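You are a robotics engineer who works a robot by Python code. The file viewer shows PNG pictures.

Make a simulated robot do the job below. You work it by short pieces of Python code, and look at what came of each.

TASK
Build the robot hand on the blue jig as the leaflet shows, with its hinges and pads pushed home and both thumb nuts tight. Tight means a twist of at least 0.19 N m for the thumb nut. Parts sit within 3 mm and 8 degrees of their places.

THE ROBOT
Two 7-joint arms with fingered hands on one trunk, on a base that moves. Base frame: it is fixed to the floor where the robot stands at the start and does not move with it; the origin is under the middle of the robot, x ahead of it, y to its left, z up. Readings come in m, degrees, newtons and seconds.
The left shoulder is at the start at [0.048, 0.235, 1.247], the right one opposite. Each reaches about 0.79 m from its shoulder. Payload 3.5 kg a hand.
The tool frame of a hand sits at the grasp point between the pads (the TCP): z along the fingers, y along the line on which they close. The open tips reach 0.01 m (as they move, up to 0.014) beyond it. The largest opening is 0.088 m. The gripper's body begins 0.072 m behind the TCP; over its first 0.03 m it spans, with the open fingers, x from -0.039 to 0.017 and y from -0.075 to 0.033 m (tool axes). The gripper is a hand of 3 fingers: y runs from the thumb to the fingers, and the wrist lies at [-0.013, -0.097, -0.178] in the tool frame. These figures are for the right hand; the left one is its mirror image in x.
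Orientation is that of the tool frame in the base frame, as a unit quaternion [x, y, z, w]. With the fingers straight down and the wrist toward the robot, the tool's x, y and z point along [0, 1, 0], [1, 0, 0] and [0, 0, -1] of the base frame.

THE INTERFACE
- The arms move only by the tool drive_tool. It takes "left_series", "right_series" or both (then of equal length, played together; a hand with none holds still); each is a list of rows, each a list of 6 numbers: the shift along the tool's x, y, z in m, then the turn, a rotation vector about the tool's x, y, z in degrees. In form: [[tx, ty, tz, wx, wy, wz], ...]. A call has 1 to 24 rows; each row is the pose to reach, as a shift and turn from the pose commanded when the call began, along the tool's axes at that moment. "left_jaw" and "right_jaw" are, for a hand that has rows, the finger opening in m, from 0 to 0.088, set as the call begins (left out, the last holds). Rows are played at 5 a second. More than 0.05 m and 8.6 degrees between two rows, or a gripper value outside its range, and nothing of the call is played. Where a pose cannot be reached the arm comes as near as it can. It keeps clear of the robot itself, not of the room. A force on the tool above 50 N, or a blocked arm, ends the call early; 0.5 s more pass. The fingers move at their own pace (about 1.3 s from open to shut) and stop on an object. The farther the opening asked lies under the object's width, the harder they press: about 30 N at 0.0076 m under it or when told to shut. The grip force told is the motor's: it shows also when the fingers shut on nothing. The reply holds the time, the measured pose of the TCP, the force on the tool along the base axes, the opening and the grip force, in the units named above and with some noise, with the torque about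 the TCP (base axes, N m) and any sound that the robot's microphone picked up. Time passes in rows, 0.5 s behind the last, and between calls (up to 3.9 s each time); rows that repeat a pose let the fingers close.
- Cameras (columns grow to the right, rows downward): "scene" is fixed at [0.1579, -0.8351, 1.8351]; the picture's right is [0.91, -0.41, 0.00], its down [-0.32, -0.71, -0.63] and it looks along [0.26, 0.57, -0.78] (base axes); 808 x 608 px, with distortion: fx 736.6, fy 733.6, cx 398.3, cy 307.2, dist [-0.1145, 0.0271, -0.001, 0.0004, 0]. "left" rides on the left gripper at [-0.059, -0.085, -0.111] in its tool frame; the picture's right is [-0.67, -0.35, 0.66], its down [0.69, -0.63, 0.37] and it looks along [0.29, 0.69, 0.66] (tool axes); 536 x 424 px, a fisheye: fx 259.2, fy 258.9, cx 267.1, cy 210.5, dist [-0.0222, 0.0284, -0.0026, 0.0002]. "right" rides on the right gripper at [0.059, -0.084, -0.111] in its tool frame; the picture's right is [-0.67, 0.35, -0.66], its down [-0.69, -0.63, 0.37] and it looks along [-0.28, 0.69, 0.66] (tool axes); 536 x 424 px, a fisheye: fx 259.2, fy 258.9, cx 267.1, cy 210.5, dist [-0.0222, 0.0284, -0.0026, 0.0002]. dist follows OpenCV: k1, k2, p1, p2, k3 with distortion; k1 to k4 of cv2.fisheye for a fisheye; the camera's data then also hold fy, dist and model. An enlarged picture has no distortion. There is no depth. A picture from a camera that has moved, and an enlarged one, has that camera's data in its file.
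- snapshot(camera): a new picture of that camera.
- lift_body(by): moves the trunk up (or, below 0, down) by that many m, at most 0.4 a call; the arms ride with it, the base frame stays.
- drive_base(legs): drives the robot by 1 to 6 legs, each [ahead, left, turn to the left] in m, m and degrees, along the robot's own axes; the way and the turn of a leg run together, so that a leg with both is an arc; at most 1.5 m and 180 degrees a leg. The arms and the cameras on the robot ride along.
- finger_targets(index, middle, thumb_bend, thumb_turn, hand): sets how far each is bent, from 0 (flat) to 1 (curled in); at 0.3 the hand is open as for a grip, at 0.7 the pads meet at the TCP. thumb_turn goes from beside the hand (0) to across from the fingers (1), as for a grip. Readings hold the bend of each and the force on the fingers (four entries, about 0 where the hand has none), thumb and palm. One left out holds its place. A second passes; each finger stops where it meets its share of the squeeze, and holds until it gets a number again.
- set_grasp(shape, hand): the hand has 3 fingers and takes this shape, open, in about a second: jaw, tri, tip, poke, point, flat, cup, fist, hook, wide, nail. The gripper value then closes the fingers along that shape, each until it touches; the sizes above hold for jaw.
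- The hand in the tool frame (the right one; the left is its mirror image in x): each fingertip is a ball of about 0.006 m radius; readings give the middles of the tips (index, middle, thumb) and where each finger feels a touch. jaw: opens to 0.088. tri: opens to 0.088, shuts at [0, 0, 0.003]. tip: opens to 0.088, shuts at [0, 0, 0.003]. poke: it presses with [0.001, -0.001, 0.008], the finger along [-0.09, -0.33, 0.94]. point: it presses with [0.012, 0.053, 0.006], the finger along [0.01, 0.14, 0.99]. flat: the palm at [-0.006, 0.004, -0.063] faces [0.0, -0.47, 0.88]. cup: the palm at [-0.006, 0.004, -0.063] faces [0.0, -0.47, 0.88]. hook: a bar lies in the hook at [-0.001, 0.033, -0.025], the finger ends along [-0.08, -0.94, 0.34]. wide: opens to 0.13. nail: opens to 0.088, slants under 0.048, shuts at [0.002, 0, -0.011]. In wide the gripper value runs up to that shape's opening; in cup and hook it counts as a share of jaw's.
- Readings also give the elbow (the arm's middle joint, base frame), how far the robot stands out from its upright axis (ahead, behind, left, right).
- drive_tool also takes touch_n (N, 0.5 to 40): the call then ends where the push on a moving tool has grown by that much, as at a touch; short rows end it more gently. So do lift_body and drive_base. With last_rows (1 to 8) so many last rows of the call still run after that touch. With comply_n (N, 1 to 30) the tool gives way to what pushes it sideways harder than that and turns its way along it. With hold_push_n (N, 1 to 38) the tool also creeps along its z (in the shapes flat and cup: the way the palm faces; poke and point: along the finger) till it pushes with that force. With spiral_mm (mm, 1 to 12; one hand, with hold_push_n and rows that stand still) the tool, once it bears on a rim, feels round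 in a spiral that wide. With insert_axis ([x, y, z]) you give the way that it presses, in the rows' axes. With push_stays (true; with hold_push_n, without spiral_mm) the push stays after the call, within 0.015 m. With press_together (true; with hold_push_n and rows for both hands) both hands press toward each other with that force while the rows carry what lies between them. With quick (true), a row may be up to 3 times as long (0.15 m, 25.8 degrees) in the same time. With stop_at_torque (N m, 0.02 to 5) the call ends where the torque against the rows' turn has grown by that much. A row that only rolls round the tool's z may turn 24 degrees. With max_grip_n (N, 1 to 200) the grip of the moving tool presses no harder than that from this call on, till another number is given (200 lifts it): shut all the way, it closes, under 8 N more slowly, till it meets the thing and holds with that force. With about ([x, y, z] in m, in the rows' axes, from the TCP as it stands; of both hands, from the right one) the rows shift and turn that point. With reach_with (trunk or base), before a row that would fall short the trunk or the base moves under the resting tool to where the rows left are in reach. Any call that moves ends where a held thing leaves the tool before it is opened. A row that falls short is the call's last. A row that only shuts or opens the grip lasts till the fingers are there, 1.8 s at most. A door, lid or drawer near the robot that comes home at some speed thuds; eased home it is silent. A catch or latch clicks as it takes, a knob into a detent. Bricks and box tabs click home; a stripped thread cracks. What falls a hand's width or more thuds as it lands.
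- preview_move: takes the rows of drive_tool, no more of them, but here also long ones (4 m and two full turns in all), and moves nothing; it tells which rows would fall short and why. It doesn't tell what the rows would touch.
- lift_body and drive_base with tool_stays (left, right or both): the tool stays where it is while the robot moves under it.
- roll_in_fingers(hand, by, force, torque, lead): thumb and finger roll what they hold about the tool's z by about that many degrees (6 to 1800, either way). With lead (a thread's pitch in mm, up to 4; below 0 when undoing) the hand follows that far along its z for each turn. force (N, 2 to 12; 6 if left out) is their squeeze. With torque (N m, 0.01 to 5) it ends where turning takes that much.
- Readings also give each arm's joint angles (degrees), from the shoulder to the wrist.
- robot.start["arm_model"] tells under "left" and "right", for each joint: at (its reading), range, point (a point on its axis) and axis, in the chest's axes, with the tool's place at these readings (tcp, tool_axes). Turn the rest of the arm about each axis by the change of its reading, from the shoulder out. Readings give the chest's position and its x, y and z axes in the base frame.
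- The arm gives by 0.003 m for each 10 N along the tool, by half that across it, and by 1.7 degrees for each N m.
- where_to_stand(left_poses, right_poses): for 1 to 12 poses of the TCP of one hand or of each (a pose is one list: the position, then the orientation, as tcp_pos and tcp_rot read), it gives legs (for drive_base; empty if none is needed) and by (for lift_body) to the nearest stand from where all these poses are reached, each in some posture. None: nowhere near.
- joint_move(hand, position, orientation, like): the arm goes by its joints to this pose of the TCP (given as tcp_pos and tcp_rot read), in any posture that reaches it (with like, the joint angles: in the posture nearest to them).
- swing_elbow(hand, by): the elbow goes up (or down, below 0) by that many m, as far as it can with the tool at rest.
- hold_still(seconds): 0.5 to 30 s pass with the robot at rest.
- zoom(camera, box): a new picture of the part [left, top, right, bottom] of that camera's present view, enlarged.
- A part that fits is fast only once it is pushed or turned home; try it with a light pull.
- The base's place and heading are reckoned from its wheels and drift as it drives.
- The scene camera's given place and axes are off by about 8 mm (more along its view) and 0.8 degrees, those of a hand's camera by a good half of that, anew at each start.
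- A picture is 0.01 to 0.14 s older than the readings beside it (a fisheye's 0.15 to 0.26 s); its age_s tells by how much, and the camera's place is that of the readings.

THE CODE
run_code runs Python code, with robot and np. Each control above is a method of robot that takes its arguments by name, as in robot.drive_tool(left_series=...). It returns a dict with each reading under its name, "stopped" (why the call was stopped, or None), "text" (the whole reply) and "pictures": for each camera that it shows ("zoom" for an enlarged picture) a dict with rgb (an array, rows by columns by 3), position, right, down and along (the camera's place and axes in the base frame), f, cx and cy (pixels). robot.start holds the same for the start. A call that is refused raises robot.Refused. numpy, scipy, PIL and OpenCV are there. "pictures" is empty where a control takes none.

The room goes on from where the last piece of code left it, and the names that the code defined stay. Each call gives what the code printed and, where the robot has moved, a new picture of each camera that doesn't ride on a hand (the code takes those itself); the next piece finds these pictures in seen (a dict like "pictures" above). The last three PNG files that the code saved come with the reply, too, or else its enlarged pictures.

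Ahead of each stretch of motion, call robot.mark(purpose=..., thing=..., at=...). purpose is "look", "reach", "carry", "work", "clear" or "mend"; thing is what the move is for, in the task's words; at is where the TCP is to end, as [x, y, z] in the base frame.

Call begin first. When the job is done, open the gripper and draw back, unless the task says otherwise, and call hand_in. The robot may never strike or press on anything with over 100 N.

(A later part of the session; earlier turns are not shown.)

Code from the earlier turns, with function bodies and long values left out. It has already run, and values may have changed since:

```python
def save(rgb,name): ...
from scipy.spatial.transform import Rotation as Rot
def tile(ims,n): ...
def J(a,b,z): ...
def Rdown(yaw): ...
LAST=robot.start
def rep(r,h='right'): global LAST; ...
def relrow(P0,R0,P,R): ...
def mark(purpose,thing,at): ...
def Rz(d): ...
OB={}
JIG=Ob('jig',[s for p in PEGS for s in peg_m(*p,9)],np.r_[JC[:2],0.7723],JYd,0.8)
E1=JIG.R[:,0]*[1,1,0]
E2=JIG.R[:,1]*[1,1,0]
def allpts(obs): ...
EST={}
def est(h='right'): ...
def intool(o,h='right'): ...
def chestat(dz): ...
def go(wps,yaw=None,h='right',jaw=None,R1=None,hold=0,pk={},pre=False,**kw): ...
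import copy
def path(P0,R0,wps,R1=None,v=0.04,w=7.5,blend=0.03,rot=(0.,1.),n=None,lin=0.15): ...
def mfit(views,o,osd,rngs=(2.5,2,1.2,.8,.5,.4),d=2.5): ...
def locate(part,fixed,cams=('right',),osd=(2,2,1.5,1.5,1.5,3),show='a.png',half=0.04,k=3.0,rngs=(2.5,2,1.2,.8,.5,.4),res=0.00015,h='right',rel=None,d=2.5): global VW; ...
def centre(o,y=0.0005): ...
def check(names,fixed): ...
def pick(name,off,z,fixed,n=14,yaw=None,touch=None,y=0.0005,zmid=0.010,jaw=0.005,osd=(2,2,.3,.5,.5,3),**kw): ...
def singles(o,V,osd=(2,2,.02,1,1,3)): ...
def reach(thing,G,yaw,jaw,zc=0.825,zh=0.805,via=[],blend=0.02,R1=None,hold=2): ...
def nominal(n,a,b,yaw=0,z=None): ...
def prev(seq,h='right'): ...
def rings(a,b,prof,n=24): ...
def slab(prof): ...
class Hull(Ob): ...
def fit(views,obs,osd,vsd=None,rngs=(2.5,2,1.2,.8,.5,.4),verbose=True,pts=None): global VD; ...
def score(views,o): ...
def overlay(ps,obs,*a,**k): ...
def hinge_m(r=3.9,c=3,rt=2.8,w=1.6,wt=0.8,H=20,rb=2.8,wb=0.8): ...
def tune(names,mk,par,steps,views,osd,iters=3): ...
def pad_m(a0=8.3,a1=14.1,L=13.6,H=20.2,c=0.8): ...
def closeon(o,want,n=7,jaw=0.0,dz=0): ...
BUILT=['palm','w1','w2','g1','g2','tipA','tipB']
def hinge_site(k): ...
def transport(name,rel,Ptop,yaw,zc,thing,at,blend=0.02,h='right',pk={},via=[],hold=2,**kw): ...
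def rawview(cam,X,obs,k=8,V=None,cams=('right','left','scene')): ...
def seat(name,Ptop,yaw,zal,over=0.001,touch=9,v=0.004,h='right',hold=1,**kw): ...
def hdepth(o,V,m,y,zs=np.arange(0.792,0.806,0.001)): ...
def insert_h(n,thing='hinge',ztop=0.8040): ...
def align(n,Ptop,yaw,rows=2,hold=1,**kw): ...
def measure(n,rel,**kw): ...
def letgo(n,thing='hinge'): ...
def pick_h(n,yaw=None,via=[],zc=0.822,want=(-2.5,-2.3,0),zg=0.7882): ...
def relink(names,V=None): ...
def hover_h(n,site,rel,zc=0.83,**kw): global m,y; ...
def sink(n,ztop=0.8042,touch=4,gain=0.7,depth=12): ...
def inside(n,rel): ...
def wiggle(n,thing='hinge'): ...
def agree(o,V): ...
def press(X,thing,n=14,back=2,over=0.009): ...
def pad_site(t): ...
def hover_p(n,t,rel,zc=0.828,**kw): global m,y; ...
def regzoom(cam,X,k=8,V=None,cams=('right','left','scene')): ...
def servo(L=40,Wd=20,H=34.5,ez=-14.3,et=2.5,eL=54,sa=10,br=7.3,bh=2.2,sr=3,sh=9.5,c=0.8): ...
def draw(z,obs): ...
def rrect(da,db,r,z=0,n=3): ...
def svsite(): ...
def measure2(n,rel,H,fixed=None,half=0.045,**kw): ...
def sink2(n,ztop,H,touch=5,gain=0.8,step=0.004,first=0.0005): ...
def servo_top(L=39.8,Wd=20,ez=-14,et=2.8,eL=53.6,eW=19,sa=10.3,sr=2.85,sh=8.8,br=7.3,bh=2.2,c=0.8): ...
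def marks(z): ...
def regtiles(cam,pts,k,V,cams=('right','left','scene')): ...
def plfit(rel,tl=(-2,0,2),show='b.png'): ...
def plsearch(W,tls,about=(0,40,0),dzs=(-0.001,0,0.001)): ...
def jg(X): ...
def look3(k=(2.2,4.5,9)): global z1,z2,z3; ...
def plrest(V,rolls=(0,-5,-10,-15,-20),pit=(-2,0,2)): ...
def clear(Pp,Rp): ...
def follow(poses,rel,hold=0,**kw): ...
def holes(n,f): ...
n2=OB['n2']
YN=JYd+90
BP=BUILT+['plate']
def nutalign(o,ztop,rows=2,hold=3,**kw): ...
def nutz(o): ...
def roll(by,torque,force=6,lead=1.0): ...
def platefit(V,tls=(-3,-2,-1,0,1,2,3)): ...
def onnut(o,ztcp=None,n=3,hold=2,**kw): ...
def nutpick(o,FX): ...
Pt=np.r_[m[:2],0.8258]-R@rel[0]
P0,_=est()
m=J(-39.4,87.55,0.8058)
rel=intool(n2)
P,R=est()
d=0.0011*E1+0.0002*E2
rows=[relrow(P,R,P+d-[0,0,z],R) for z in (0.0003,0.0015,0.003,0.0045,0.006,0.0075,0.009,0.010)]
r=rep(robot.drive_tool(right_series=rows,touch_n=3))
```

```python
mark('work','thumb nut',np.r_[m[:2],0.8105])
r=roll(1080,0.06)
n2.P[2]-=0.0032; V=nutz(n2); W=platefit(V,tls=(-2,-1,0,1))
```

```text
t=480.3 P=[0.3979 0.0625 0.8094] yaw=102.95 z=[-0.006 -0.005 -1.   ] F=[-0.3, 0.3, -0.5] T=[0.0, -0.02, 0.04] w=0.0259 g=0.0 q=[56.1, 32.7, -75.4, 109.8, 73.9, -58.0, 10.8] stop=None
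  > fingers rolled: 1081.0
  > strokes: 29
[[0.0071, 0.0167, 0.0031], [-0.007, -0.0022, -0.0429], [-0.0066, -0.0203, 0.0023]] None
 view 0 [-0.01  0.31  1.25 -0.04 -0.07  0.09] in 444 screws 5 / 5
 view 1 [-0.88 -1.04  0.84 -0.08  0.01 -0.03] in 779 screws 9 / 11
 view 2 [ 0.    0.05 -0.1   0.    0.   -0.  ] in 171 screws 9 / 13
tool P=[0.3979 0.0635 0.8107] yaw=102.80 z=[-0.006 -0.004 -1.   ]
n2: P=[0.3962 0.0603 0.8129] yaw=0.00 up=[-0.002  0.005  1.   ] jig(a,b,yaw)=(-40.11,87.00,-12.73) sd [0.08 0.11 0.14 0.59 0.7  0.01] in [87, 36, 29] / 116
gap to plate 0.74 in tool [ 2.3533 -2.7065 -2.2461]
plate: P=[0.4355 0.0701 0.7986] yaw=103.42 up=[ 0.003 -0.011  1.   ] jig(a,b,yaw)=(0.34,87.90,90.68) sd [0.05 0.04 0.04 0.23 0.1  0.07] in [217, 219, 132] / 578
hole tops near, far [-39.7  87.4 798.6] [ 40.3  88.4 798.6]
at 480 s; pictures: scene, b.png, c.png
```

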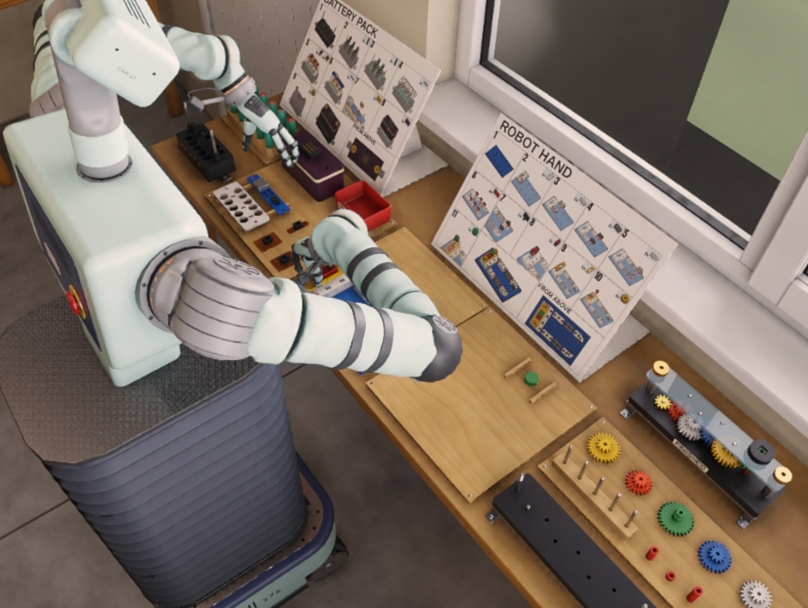

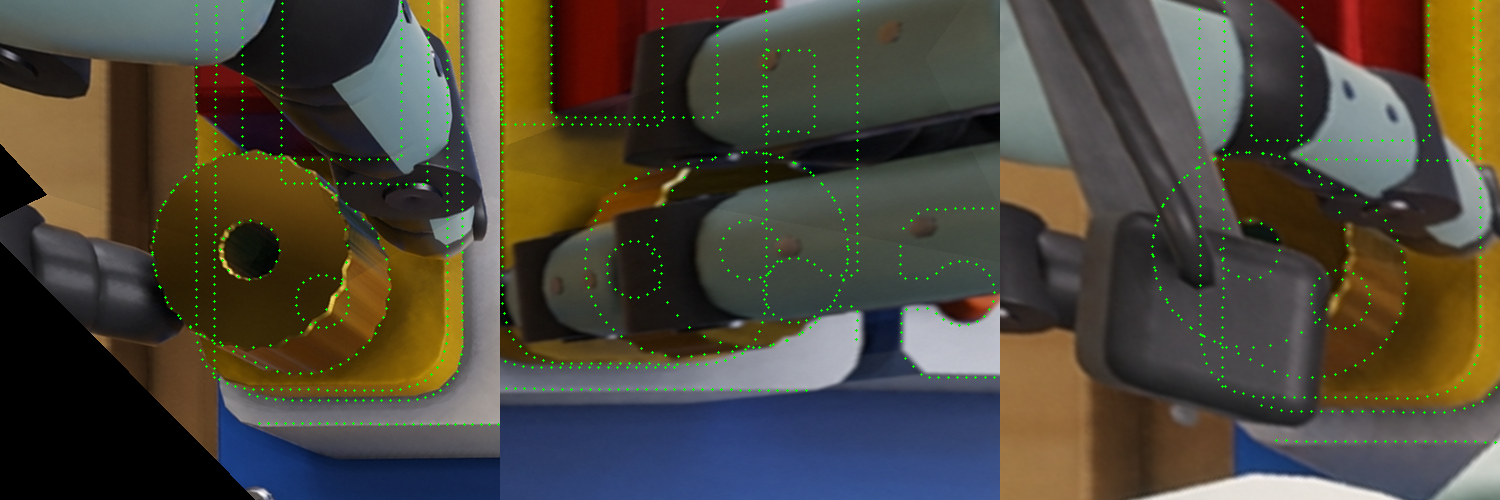

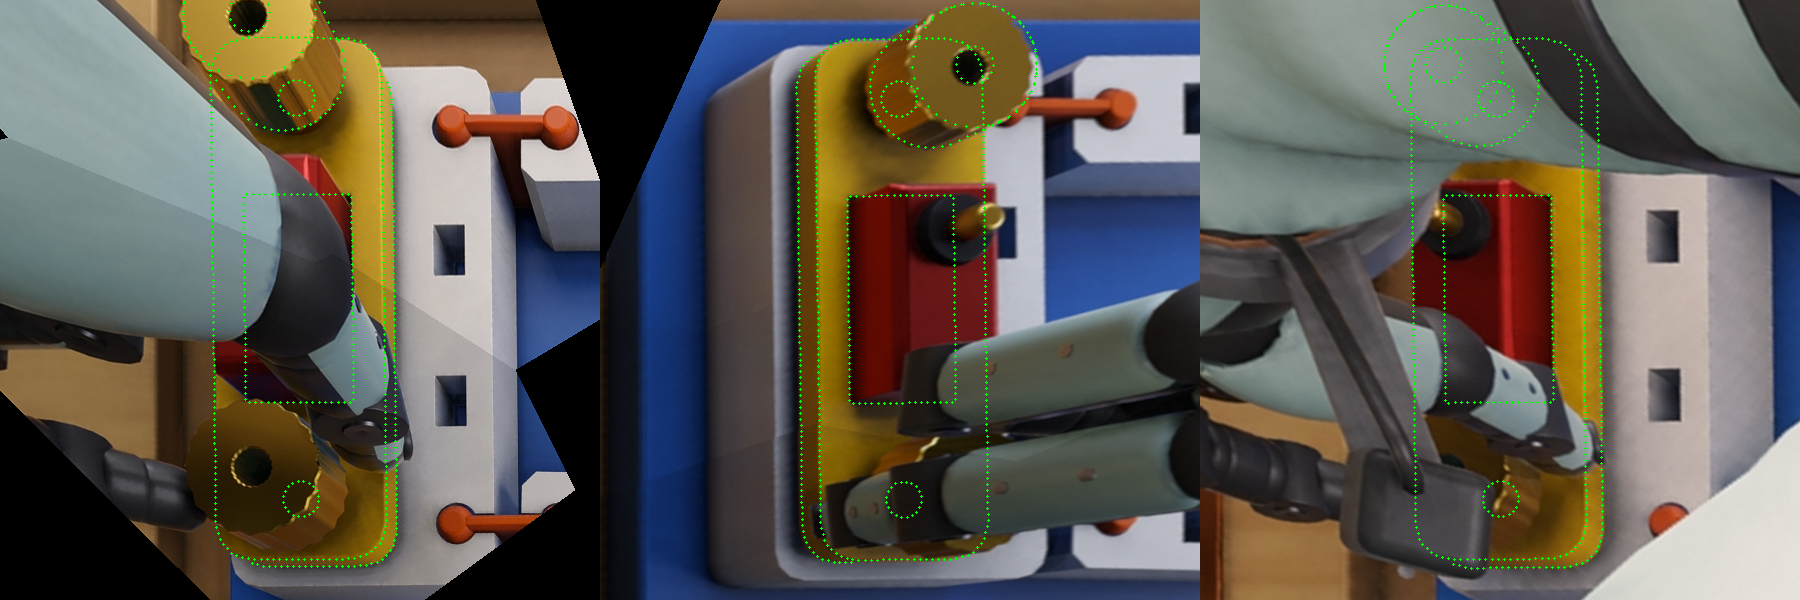

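```python
d=intool(n2)[0]-np.array([0.0004,-0.0006,0]); row=[float(d[0]),float(d[1]),0,0,0,0]
r=rep(robot.drive_tool(right_series=[row])); EST['right']=None
r=roll(300,0.08,force=8); print(r['text'][-300:])
n2.P[2]-=0.0004; V=nutz(n2); W=platefit(V,tls=(-2,-1,0,1))
```

```text
t=480.9 P=[0.3962 0.0608 0.8094] yaw=102.95 z=[-0.006 -0.005 -1.   ] F=[0.1, 0.8, -0.2] T=[-0.03, 0.01, 0.02] w=0.0275 g=0.1 q=[55.8, 33.1, -75.5, 110.4, 73.5, -58.0, 11.0] stop=None
  > right joints allow a turn about the tool's z of: [110.0, -240.0]
t=490.1 P=[0.3964 0.0608 0.8094] yaw=102.95 z=[-0.006 -0.005 -1.   ] F=[-0.6, -1.0, 0.9] T=[-0.03, 0.03, 0.0] w=0.0275 g=0.0 q=[55.8, 33.1, -75.5, 110.4, 73.5, -58.0, 11.0] stop=the twist at the wrist rose to the torque asked for
  > fingers rolled: 114.0
  > strokes: 3
  > stopped: the twist at the wrist rose to the torque asked for
[[-0.0001, 0.0202, 0.0045], [-0.008, -0.0021, -0.0422], [0.001, -0.0203, 0.0014]] None
eading: [0.0967, -0.0497, 12.5]
stands out: [0.413, 0.263, 0.6, 0.392]
chest position: [0.0989, -0.0483, 1.1813]
chest axes: [[0.9708, 0.2152, -0.1057], [-0.2165, 0.9763, -0.0011], [0.1029, 0.0239, 0.9944]]
fingers rolled: 114.0
strokes: 3
stopped: the twist at the wrist rose to the torque asked for
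 view 0 [ 0.74 -1.71  1.15 -0.07 -0.04 -0.1 ] in 543 screws 4 / 6
 view 1 [-0.93 -0.62  0.34 -0.13 -0.01 -0.04] in 854 screws 9 / 11
 view 2 [-0.04  0.05  0.03 -0.    0.   -0.  ] in 222 screws 9 / 14
tool P=[0.396  0.0608 0.8102] yaw=102.79 z=[-0.006 -0.004 -1.   ]
n2: P=[0.3966 0.0611 0.8123] yaw=-0.00 up=[-0.002 -0.003  1.   ] jig(a,b,yaw)=(-39.56,87.65,-12.73) sd [0.09 0.11 0.13 0.63 0.72 0.01] in [83, 29, 24] / 116
gap to plate 0.11 in tool [-0.6614  0.0984 -2.1516]
plate: P=[0.4362 0.0696 0.7984] yaw=103.17 up=[-0.002  0.003  1.   ] jig(a,b,yaw)=(0.92,87.26,90.44) sd [0.05 0.05 0.04 0.25 0.1  0.07] in [202, 221, 133] / 578
hole tops near, far [-39.1  87.  798.4] [ 40.9  87.6 798.5]
at 490 s; pictures: scene, b.png, c.png
```

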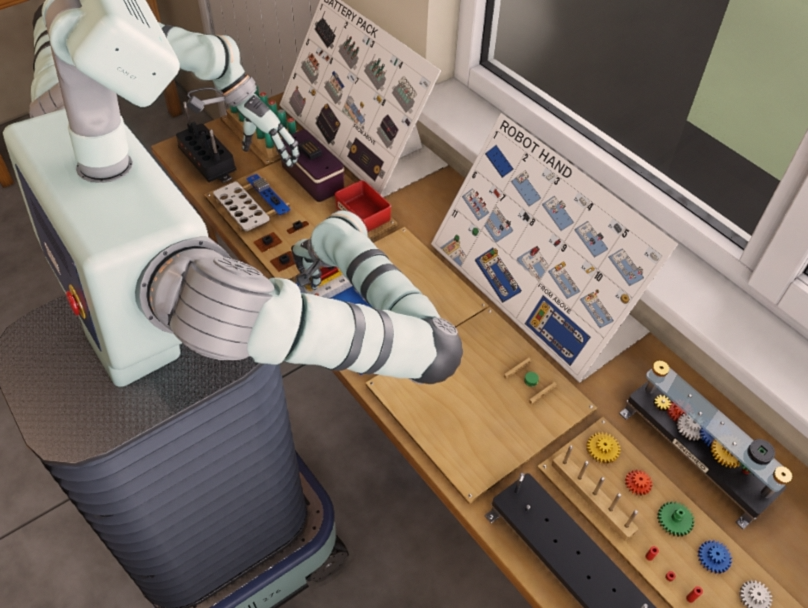

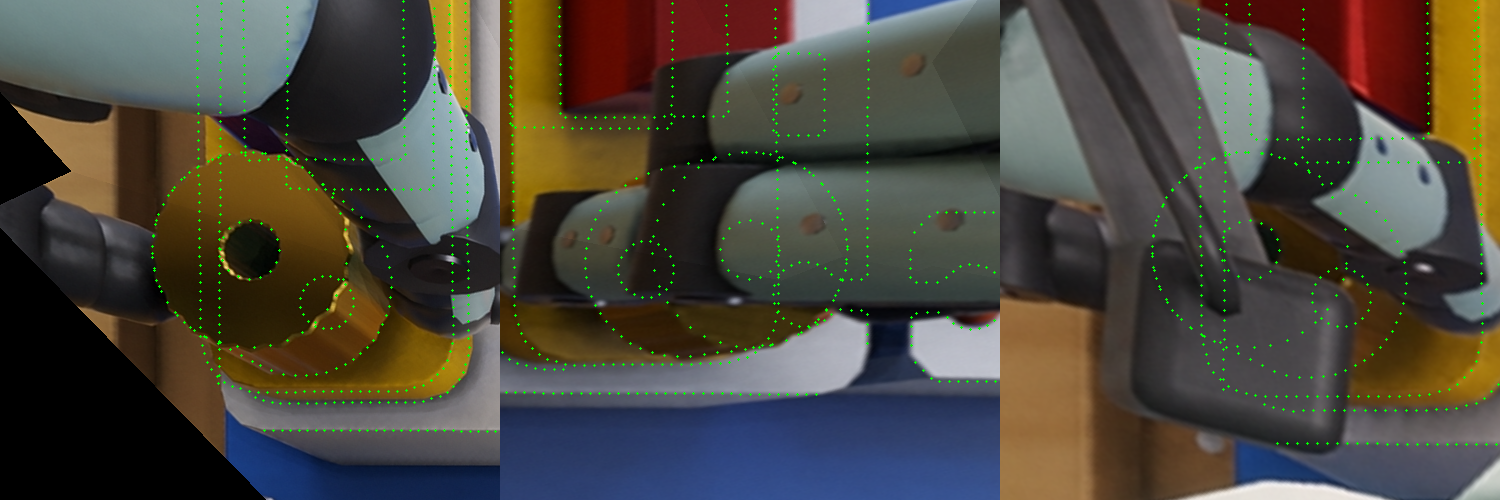

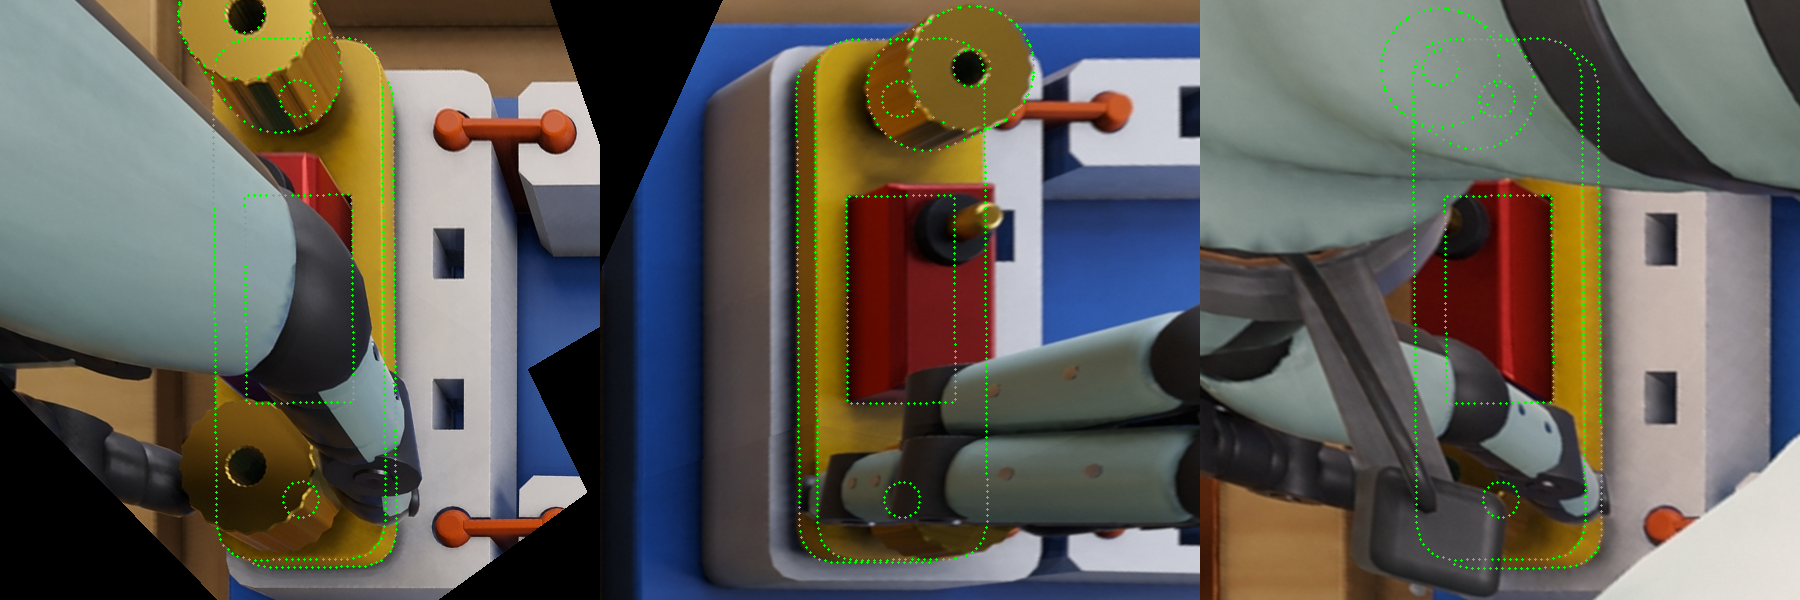

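```python
def tq(r): return r['right_wrist_torque'][2]
def hardgrip(o,n=22):
    d=intool(o)[0]-np.array([0.0003,-0.0003,0]); d[np.abs(d)<0.0008]=0; row=[float(d[0]),float(d[1]),0,0,0,0]
    r=rep(robot.drive_tool(right_series=[row]*6,right_jaw=0.0,max_grip_n=n)); EST['right']=None; print(r['right_fingertips'],r['right_finger forces'],r['right_touch']); return r
def twist(deg,T,step=2.5):
    rows=[[0,0,0,0,0,float(a)] for a in np.arange(step,deg+0.01,step)]
    r=rep(robot.drive_tool(right_series=rows,stop_at_torque=T)); EST['right']=None; print(r['right_fingertips'],r['right_finger forces'],r.get('sound'))
    r=rep(robot.hold_still(seconds=0.5)); print([l for l in r['text'].split('\n') if 'right_wrist' in l or 'mean' in l or 'sound' in l]); return r
mark('work','thumb nut',est()[0])
r=hardgrip(n2); print([l for l in r['text'].split('\n') if 'right_wrist' in l or 'mean' in l])
K0=regzoom('right',n2.P[None],5,V); save(K0['rgb'],'a.png')
```

```text
t=491.6 P=[0.398  0.06   0.8081] yaw=102.95 z=[-0.006 -0.003 -1.   ] F=[-1.7, 1.0, 0.5] T=[0.06, -0.01, 0.01] w=0.0134 g=21.5 q=[55.8, 33.1, -75.5, 110.1, 73.7, -57.8, 10.6] stop=None
  > right joints allow a turn about the tool's z of: [110.0, -240.0]
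[[-0.0004, 0.014, 0.0038], [-0.0072, -0.0029, -0.0445], [-0.0003, -0.0141, 0.0023]] [22.2, 0.0, 0.0, 0.1, 20.7, 0.0] [[0.0004, 0.0125, 0.0039], None, [-0.0001, -0.01, 0.002]]
['left_mean force: [0.03, 0.33, -0.07]', 'right_wrist_force: [-1.7, 1.0, 0.5]', 'right_mean force: [-1.39, 0.83, 0.45]', 'right_wrist_torque: [0.06, -0.01, 0.01]']
at 492 s; pictures: scene, a.png
```

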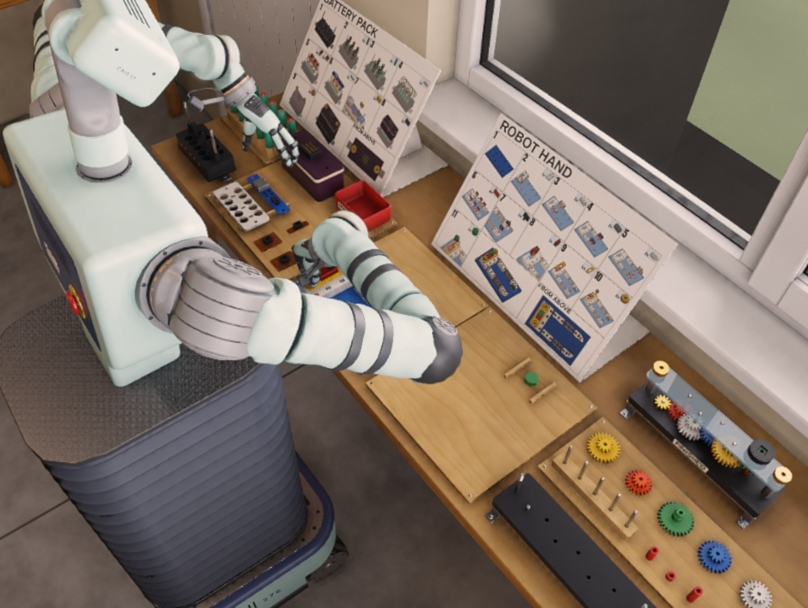

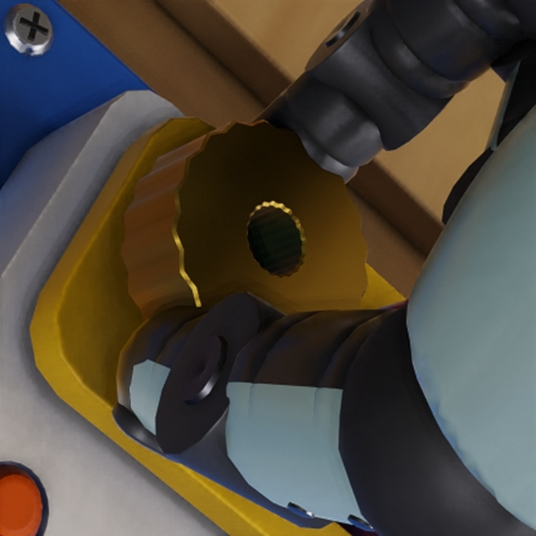

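```python
r=twist(45,0.25)
```

```text
t=495.4 P=[0.3983 0.0599 0.808 ] yaw=58.15 z=[-0.008  0.002 -1.   ] F=[0.5, 1.6, -0.6] T=[0.03, -0.04, 0.11] w=0.0133 g=22.2 q=[38.8, 25.2, -67.6, 119.1, 41.8, -88.3, 68.2] stop=None
  > right joints allow a turn about the tool's z of: [60.0, -290.0]
[[0.0014, 0.0138, 0.0045], [-0.0074, -0.0013, -0.0493], [0.0015, -0.0147, 0.0023]] [22.4, 0.1, 0.0, 0.0, 20.4, 0.0] None
t=495.9 P=[0.3982 0.06   0.808 ] yaw=58.29 z=[-0.006  0.002 -1.   ] F=[1.1, 2.6, 0.5] T=[0.01, -0.01, 0.09] w=0.0133 g=22.4 q=[38.8, 25.2, -67.6, 119.1, 41.8, -88.3, 68.2] stop=None
['left_mean force: [0.04, 0.27, 0.38]', 'right_wrist_force: [1.1, 2.6, 0.5]', 'right_mean force: [0.37, 2.13, -0.21]', 'right_wrist_torque: [0.01, -0.01, 0.09]']
at 496 s; pictures: scene
```

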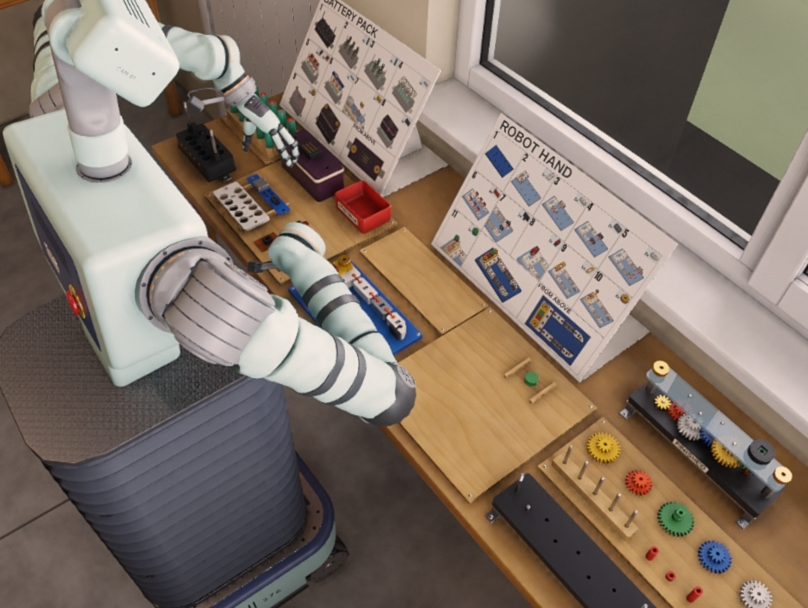

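```python
V=locate(None,[OB[k] for k in BP],cams=('right','left','scene'),k=3.5)
K1=regzoom('right',n2.P[None],5,V); save(np.hstack([K0['rgb'],K1['rgb']]),'a.png')
W=platefit(V,tls=(-2,-1,0,1)); relink(['palm']); fit(V,[n2],[(.7,.7,1,1,1,.01)],rngs=(1,.6,.4))
```

```text
view 0 [-1.86 -1.95  0.97  0.18 -0.15  0.01] in 715 screws 2 / 4
 view 1 [-0.56 -0.04  0.19 -0.22  0.09 -0.04] in 904 screws 8 / 10
 view 2 [ 0.02 -0.01  0.03  0.    0.   -0.  ] in 624 screws 13 / 15
tool P=[0.3978 0.0608 0.8097] yaw=58.30 z=[-0.003  0.006 -1.   ]
plate: P=[0.4362 0.0697 0.7983] yaw=103.15 up=[-0.003 -0.009  1.   ] jig(a,b,yaw)=(0.99,87.31,90.42) sd [0.07 0.04 0.06 0.24 0.1  0.08] in [96, 224, 56] / 578
hole tops near, far [-39.   87.  798.1] [ 41.   87.6 798.5]
palm: P=[0.4374 0.0619 0.791 ] yaw=102.31 up=[0.002 0.    1.   ] jig(a,b,yaw)=(0.46,79.48,89.58) sd [0.05 0.03 0.04 0.05 0.04 0.06] in [151, 238, 90] / 431
n2: P=[0.3969 0.0611 0.8119] yaw=-0.00 up=[-0.004 -0.003  1.   ] jig(a,b,yaw)=(-39.25,87.61,-12.73) sd [0.11 0.09 0.12 0.62 0.61 0.01] in [63, 61, 2] / 116
at 496 s; pictures: a.png, c.png
```

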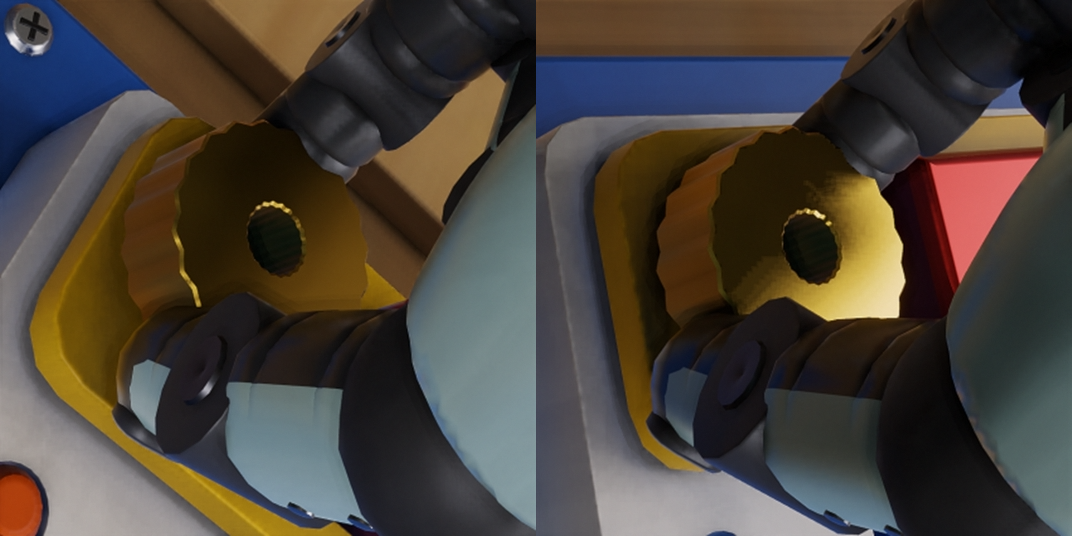

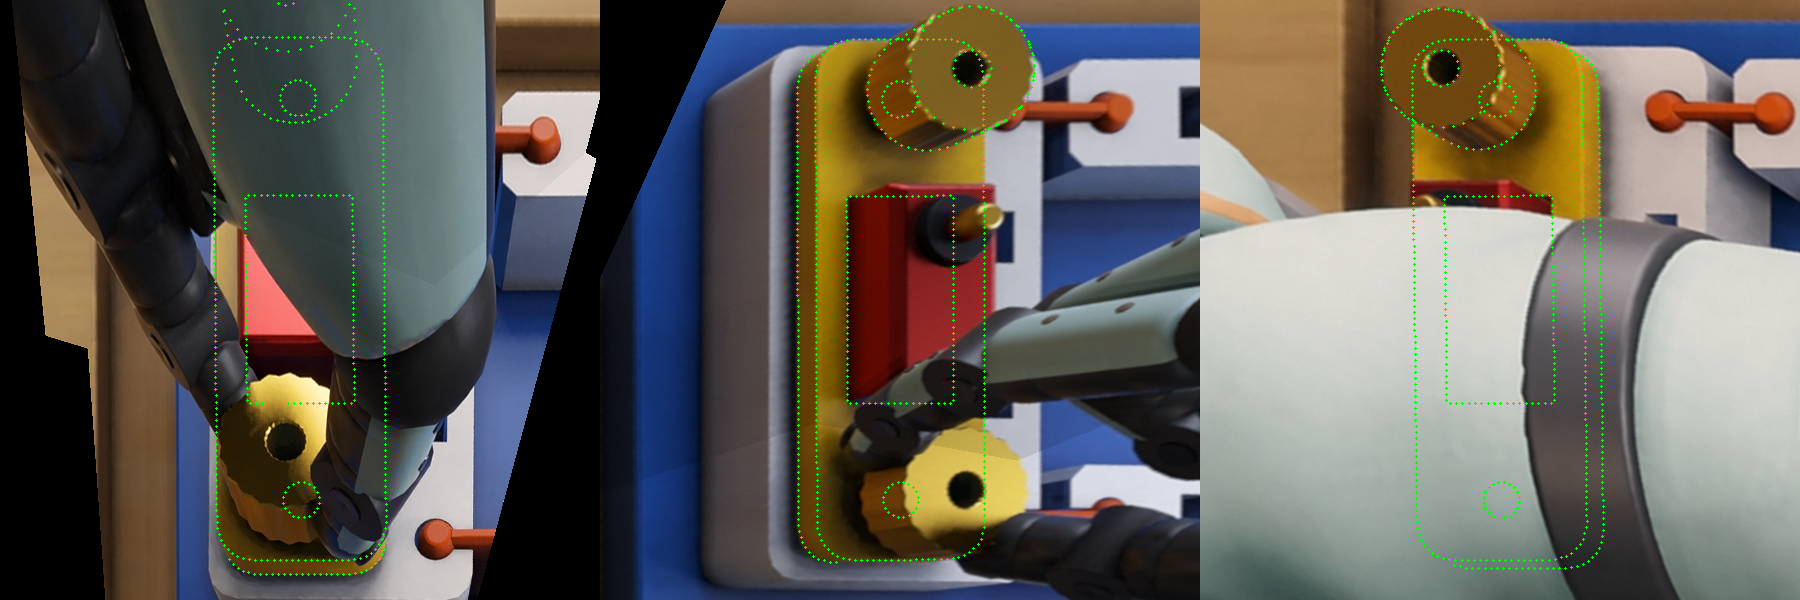

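```python
def regrip(o,back,dz=0.0,n=22):
    P,R=est(); rows=[[0.]*6]*2+[[0,0,0,0,0,float(-a)] for a in back*np.array([0.08,0.24,0.44,0.64,0.82,0.95,1,1,1])]
    r=rep(robot.drive_tool(right_series=rows,right_jaw=0.027)); EST['right']=None
    V=locate(None,[OB[k] for k in BP]+[o],cams=('right','left','scene'),k=3.5); print('nut in tool',intool(o)[0]*1000)
    d=intool(o)[0]-np.array([0.0003,-0.0003,-0.0012]); d[np.abs(d)<0.0008]=0; row=[float(v) for v in d]+[0,0,0]
    r=rep(robot.drive_tool(right_series=[row]*4,right_jaw=0.0,max_grip_n=n)); EST['right']=None; print(r['right_fingertips'],r['right_finger forces'],r['right_touch']); return r
r=regrip(n2,80)
assert r['right_grip_force']>15
r=twist(72,0.25,step=3)
```

```text
t=499.1 P=[0.3979 0.0601 0.8108] yaw=137.99 z=[-0.002  0.004 -1.   ] F=[0.9, -0.4, -0.2] T=[-0.02, 0.02, 0.0] w=0.0275 g=0.2 q=[64.4, 28.7, -78.7, 96.7, 110.2, -64.8, -38.0] stop=None
  > right joints allow a turn about the tool's z of: [140.0, -210.0]
 view 0 [ 0.78 -2.56  0.57  0.04 -0.07  0.09] in 928 screws 1 / 2
 view 1 [-0.83 -0.27  0.13 -0.16  0.01 -0.04] in 933 screws 9 / 10
 view 2 [-0.01  0.02 -0.02  0.    0.   -0.01] in 253 screws 9 / 13
tool P=[0.3967 0.0605 0.811 ] yaw=138.15 z=[-0.002  0.006 -1.   ]
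nut in tool [-0.5996  0.2785 -0.9607]
t=500.9 P=[0.3986 0.0628 0.8086] yaw=137.89 z=[-0.002  0.004 -1.   ] F=[1.1, 3.3, -0.4] T=[0.04, 0.04, -0.01] w=0.0153 g=21.8 q=[64.3, 28.6, -78.6, 96.4, 110.2, -64.7, -38.2] stop=None
  > right joints allow a turn about the tool's z of: [140.0, -210.0]
[[-0.0003, 0.0153, 0.0032], [-0.0078, -0.0023, -0.0486], [-0.0019, -0.0127, 0.003]] [20.1, 0.0, 0.1, 0.0, 18.4, 0.0] [[0.001, 0.0123, 0.0034], None, [0.0009, -0.01, 0.0016]]
t=507.4 P=[0.402  0.0637 0.8113] yaw=65.96 z=[-0.001  0.006 -1.   ] F=[11.7, 10.7, 0.0] T=[0.03, -0.03, -0.02] w=0.007 g=22.1 q=[44.6, 28.6, -71.1, 118.5, 44.7, -79.7, 62.3] stop=None
  > right joints allow a turn about the tool's z of: [70.0, -280.0]
[[0.0008, 0.0079, 0.0015], [-0.0058, -0.0007, -0.0485], [-0.0033, 0.0095, -0.0056]] [18.6, 0.0, 0.1, 0.0, 0.0, 0.0] None
t=507.9 P=[0.4023 0.064  0.8115] yaw=65.96 z=[-0.001  0.006 -1.   ] F=[12.3, 11.9, 0.0] T=[0.06, 0.01, -0.07] w=0.0053 g=22.1 q=[44.7, 28.6, -71.0, 118.4, 44.8, -79.6, 62.2] stop=None
['left_mean force: [0.04, 0.03, 0.26]', 'right_wrist_force: [12.3, 11.9, 0.0]', 'right_mean force: [11.72, 11.45, 0.1]', 'right_wrist_torque: [0.06, 0.01, -0.07]']
at 508 s; pictures: scene, 7789_zoom.png, 7790_zoom.png, 7791_zoom.png
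```

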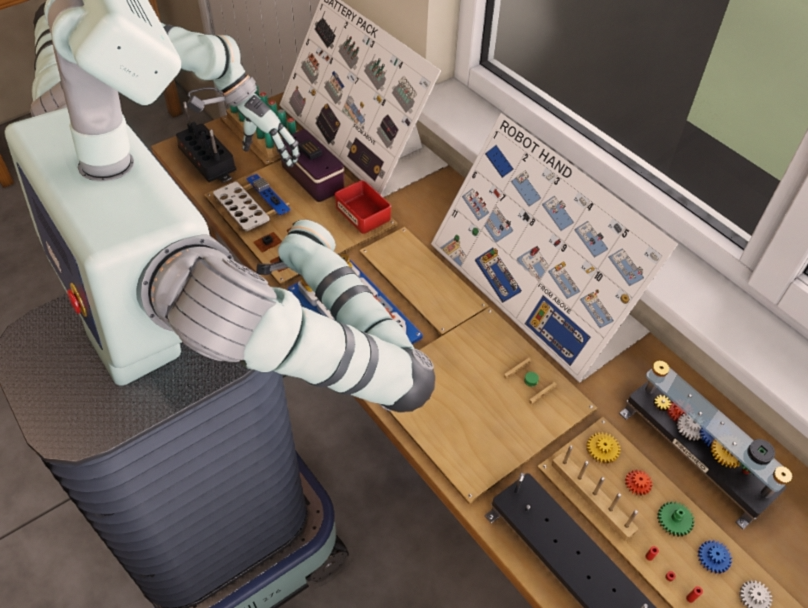

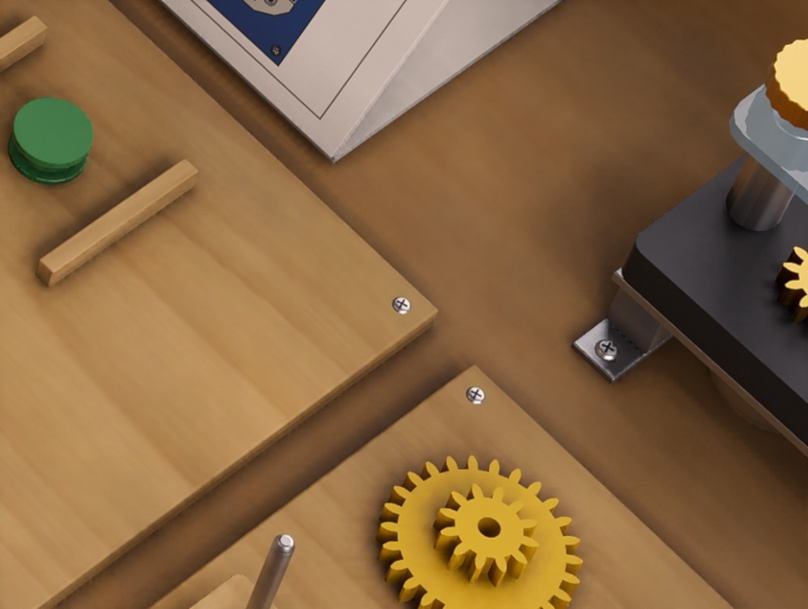

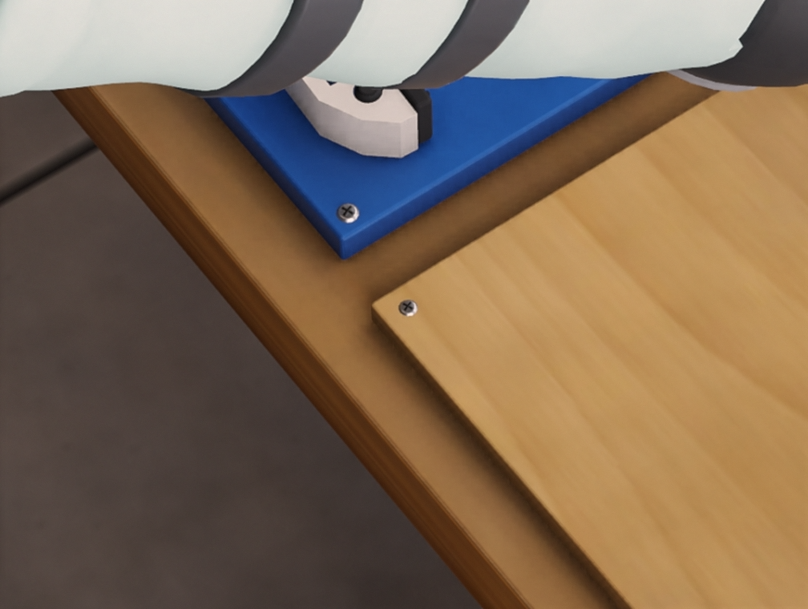

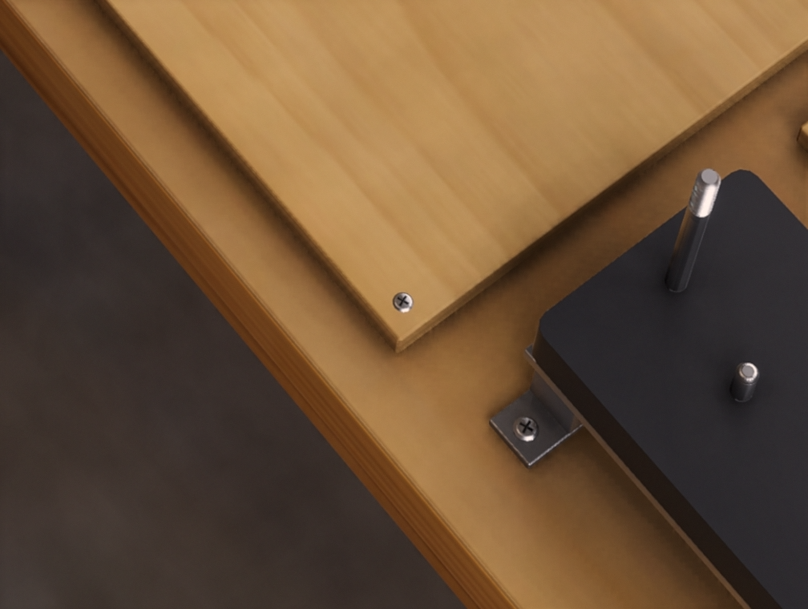

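```python
V=look3(k=(3.5,7,12)); print(intool(n2)[0]*1000, LAST['right_touch'], LAST['right_bend'])
X=n2.P[None]; save(np.hstack([draw(regzoom('right',X,3,V),[n2]),draw(regzoom('left',X,7,V),[n2])]),'a.png')
```

```text
view 0 [-2.03 -0.48 -0.9  -0.03 -0.26 -0.28] in 487 screws 2 / 5
 view 1 [-2.08  0.27 -0.64 -0.11 -0.09  0.02] in 508 screws 9 / 11
 view 2 [-0.04  0.01 -0.04 -0.   -0.   -0.  ] in 297 screws 13 / 14
tool P=[0.403  0.0648 0.8104] yaw=65.69 z=[ 0.005  0.004 -1.   ]
[ 4.0148 -5.8798 -1.5837] [[0.0005, 0.0049, 0.0022], None, None] [0.7, 1.0, 0.75, 1.0]
at 508 s; pictures: a.png
```

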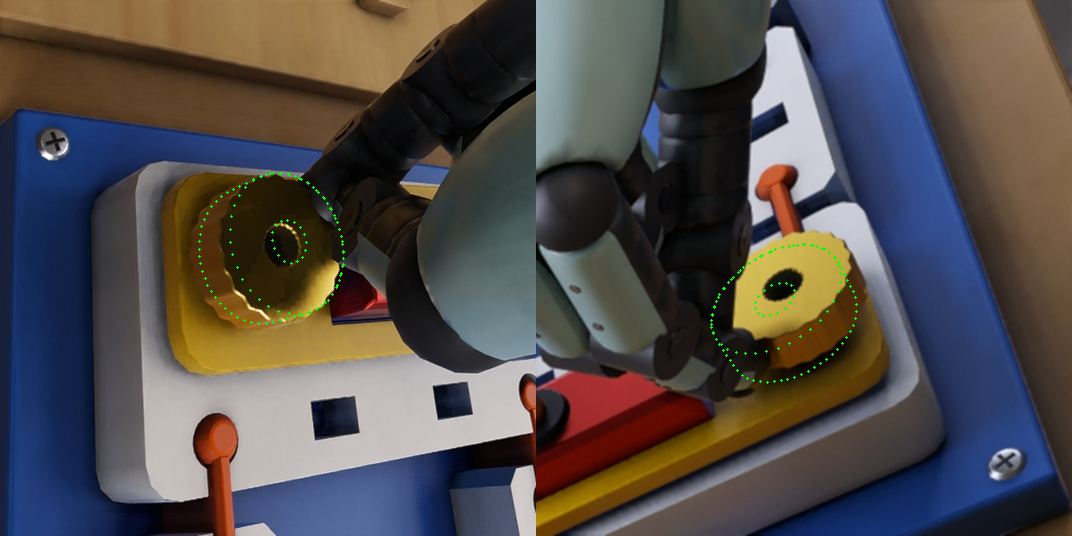

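```python
LK=[k for k in BUILT if k!='palm']
def full(show='a.png',k=3.5):
    V=locate(None,[OB[k] for k in LK]+[JIG] if False else [OB[k] for k in LK],cams=('right','left','scene'),k=k)
    W=[regtiles(c,allpts([OB['palm']]),3.5 if c=='right' else 6,V) for c in ('right','left','scene')]; best=None; p=OB['palm']
    for rx in (0,-2,-4,-6):
      for ry in (0,-1.5,-3):
        c=copy.copy(p); Rr=Rot.from_rotvec(np.radians(-rx)*E1+np.radians(ry)*E2).as_matrix(); piv=J(-55,52,0.7728); c.R=Rr@Rz(p.yaw()); c.P=piv+Rr@(np.r_[p.P[:2],0.791]-piv)
        fit(W,[c],[(1.5,1.5,1.5,2,2,1)],verbose=False,rngs=(2,1.2,.8,.5)); s=score(W,c)
        if best is None or s>best[0]: best=(s,c)
    c=best[1]; print(c,best[0]); print([jg(c.w(q)) for q in [(28,58,0),(28,-58,0),(-28,58,0),(-28,-58,0)]])
    save(tile([overlay(v,[c],c.P,0.07,0.791,res=0.00024) for v in W],3),show); return V,W,c
V,W,c=full()
```

```text
view 0 [-2.08 -1.43 -0.84  0.18 -0.27 -0.11] in 375 screws 2 / 5
 view 1 [-2.11  0.3  -0.78 -0.12 -0.09  0.02] in 460 screws 9 / 11
 view 2 [-0.01  0.03 -0.05 -0.   -0.   -0.  ] in 274 screws 13 / 14
tool P=[0.4028 0.0645 0.8107] yaw=65.86 z=[ 0.005  0.007 -1.   ]
palm: P=[0.4362 0.0616 0.7926] yaw=103.71 up=[-0.017 -0.022  1.   ] jig(a,b,yaw)=(-0.76,79.45,90.98) 546.8505845665932
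[array([-59.2, 106.5, 791.8]), array([ 56.7, 108.4, 794.3]), array([-58.3,  50.5, 790.8]), array([ 57.7,  52.4, 793.4])]
at 508 s; pictures: a.png
```

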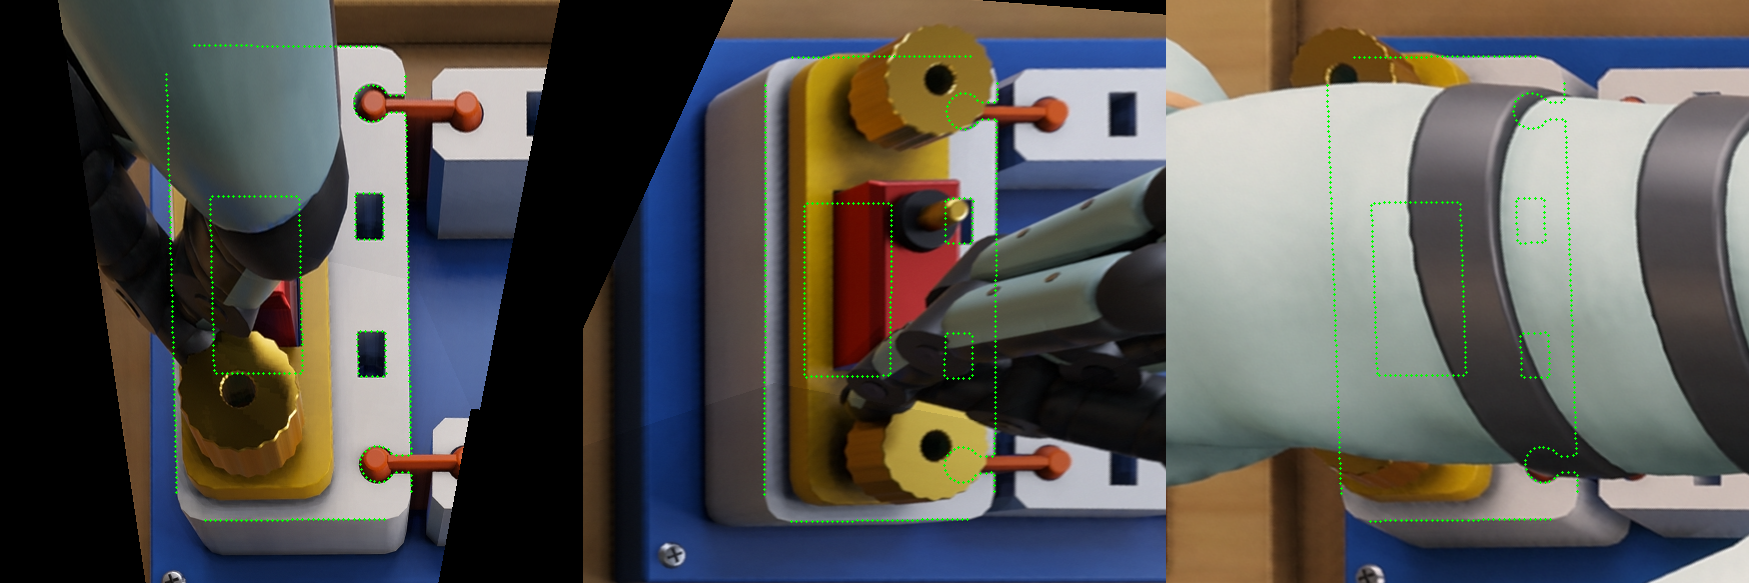

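```python
mark('mend','thumb nut',est()[0]+[0,0,0.016])
r=rep(robot.finger_targets(index=0.61,hand='right')); EST['right']=None; print(r['right_fingertips'],r['right_finger forces'],r['right_bend'])
V,W,c=full()
```

```text
t=509.2 P=[0.4012 0.061  0.8084] yaw=65.85 z=[ 0.  0. -1.] F=[7.4, -1.0, -0.4] T=[0.0, 0.02, -0.06] w=0.0 g=4.0 q=[44.5, 28.6, -71.2, 118.5, 44.8, -80.0, 62.4] stop=None
[[-0.001, 0.0222, 0.0022], [-0.0072, 0.0002, -0.0478], [-0.003, 0.0121, -0.0081]] [0.0, 0.0, 0.0, 0.1, 7.2, 0.0] [0.55, 1.0, 0.82, 1.0]
 view 0 [-1.37 -1.47  0.01  0.28 -0.16  0.03] in 396 screws 2 / 5
 view 1 [-0.88 -0.73  0.17 -0.13 -0.02 -0.  ] in 487 screws 10 / 11
 view 2 [-0.01 -0.01 -0.08  0.   -0.   -0.  ] in 325 screws 13 / 14
tool P=[0.4008 0.0606 0.8096] yaw=65.97 z=[ 0.002  0.007 -1.   ]
palm: P=[0.4362 0.0618 0.7926] yaw=103.76 up=[-0.028 -0.007  1.   ] jig(a,b,yaw)=(-0.81,79.63,91.03) 564.8890624642372
[array([-59.3, 106.6, 790.9]), array([ 56.7, 108.7, 794.2]), array([-58.3,  50.6, 790.9]), array([ 57.7,  52.7, 794.2])]
at 509 s; pictures: scene, a.png
```

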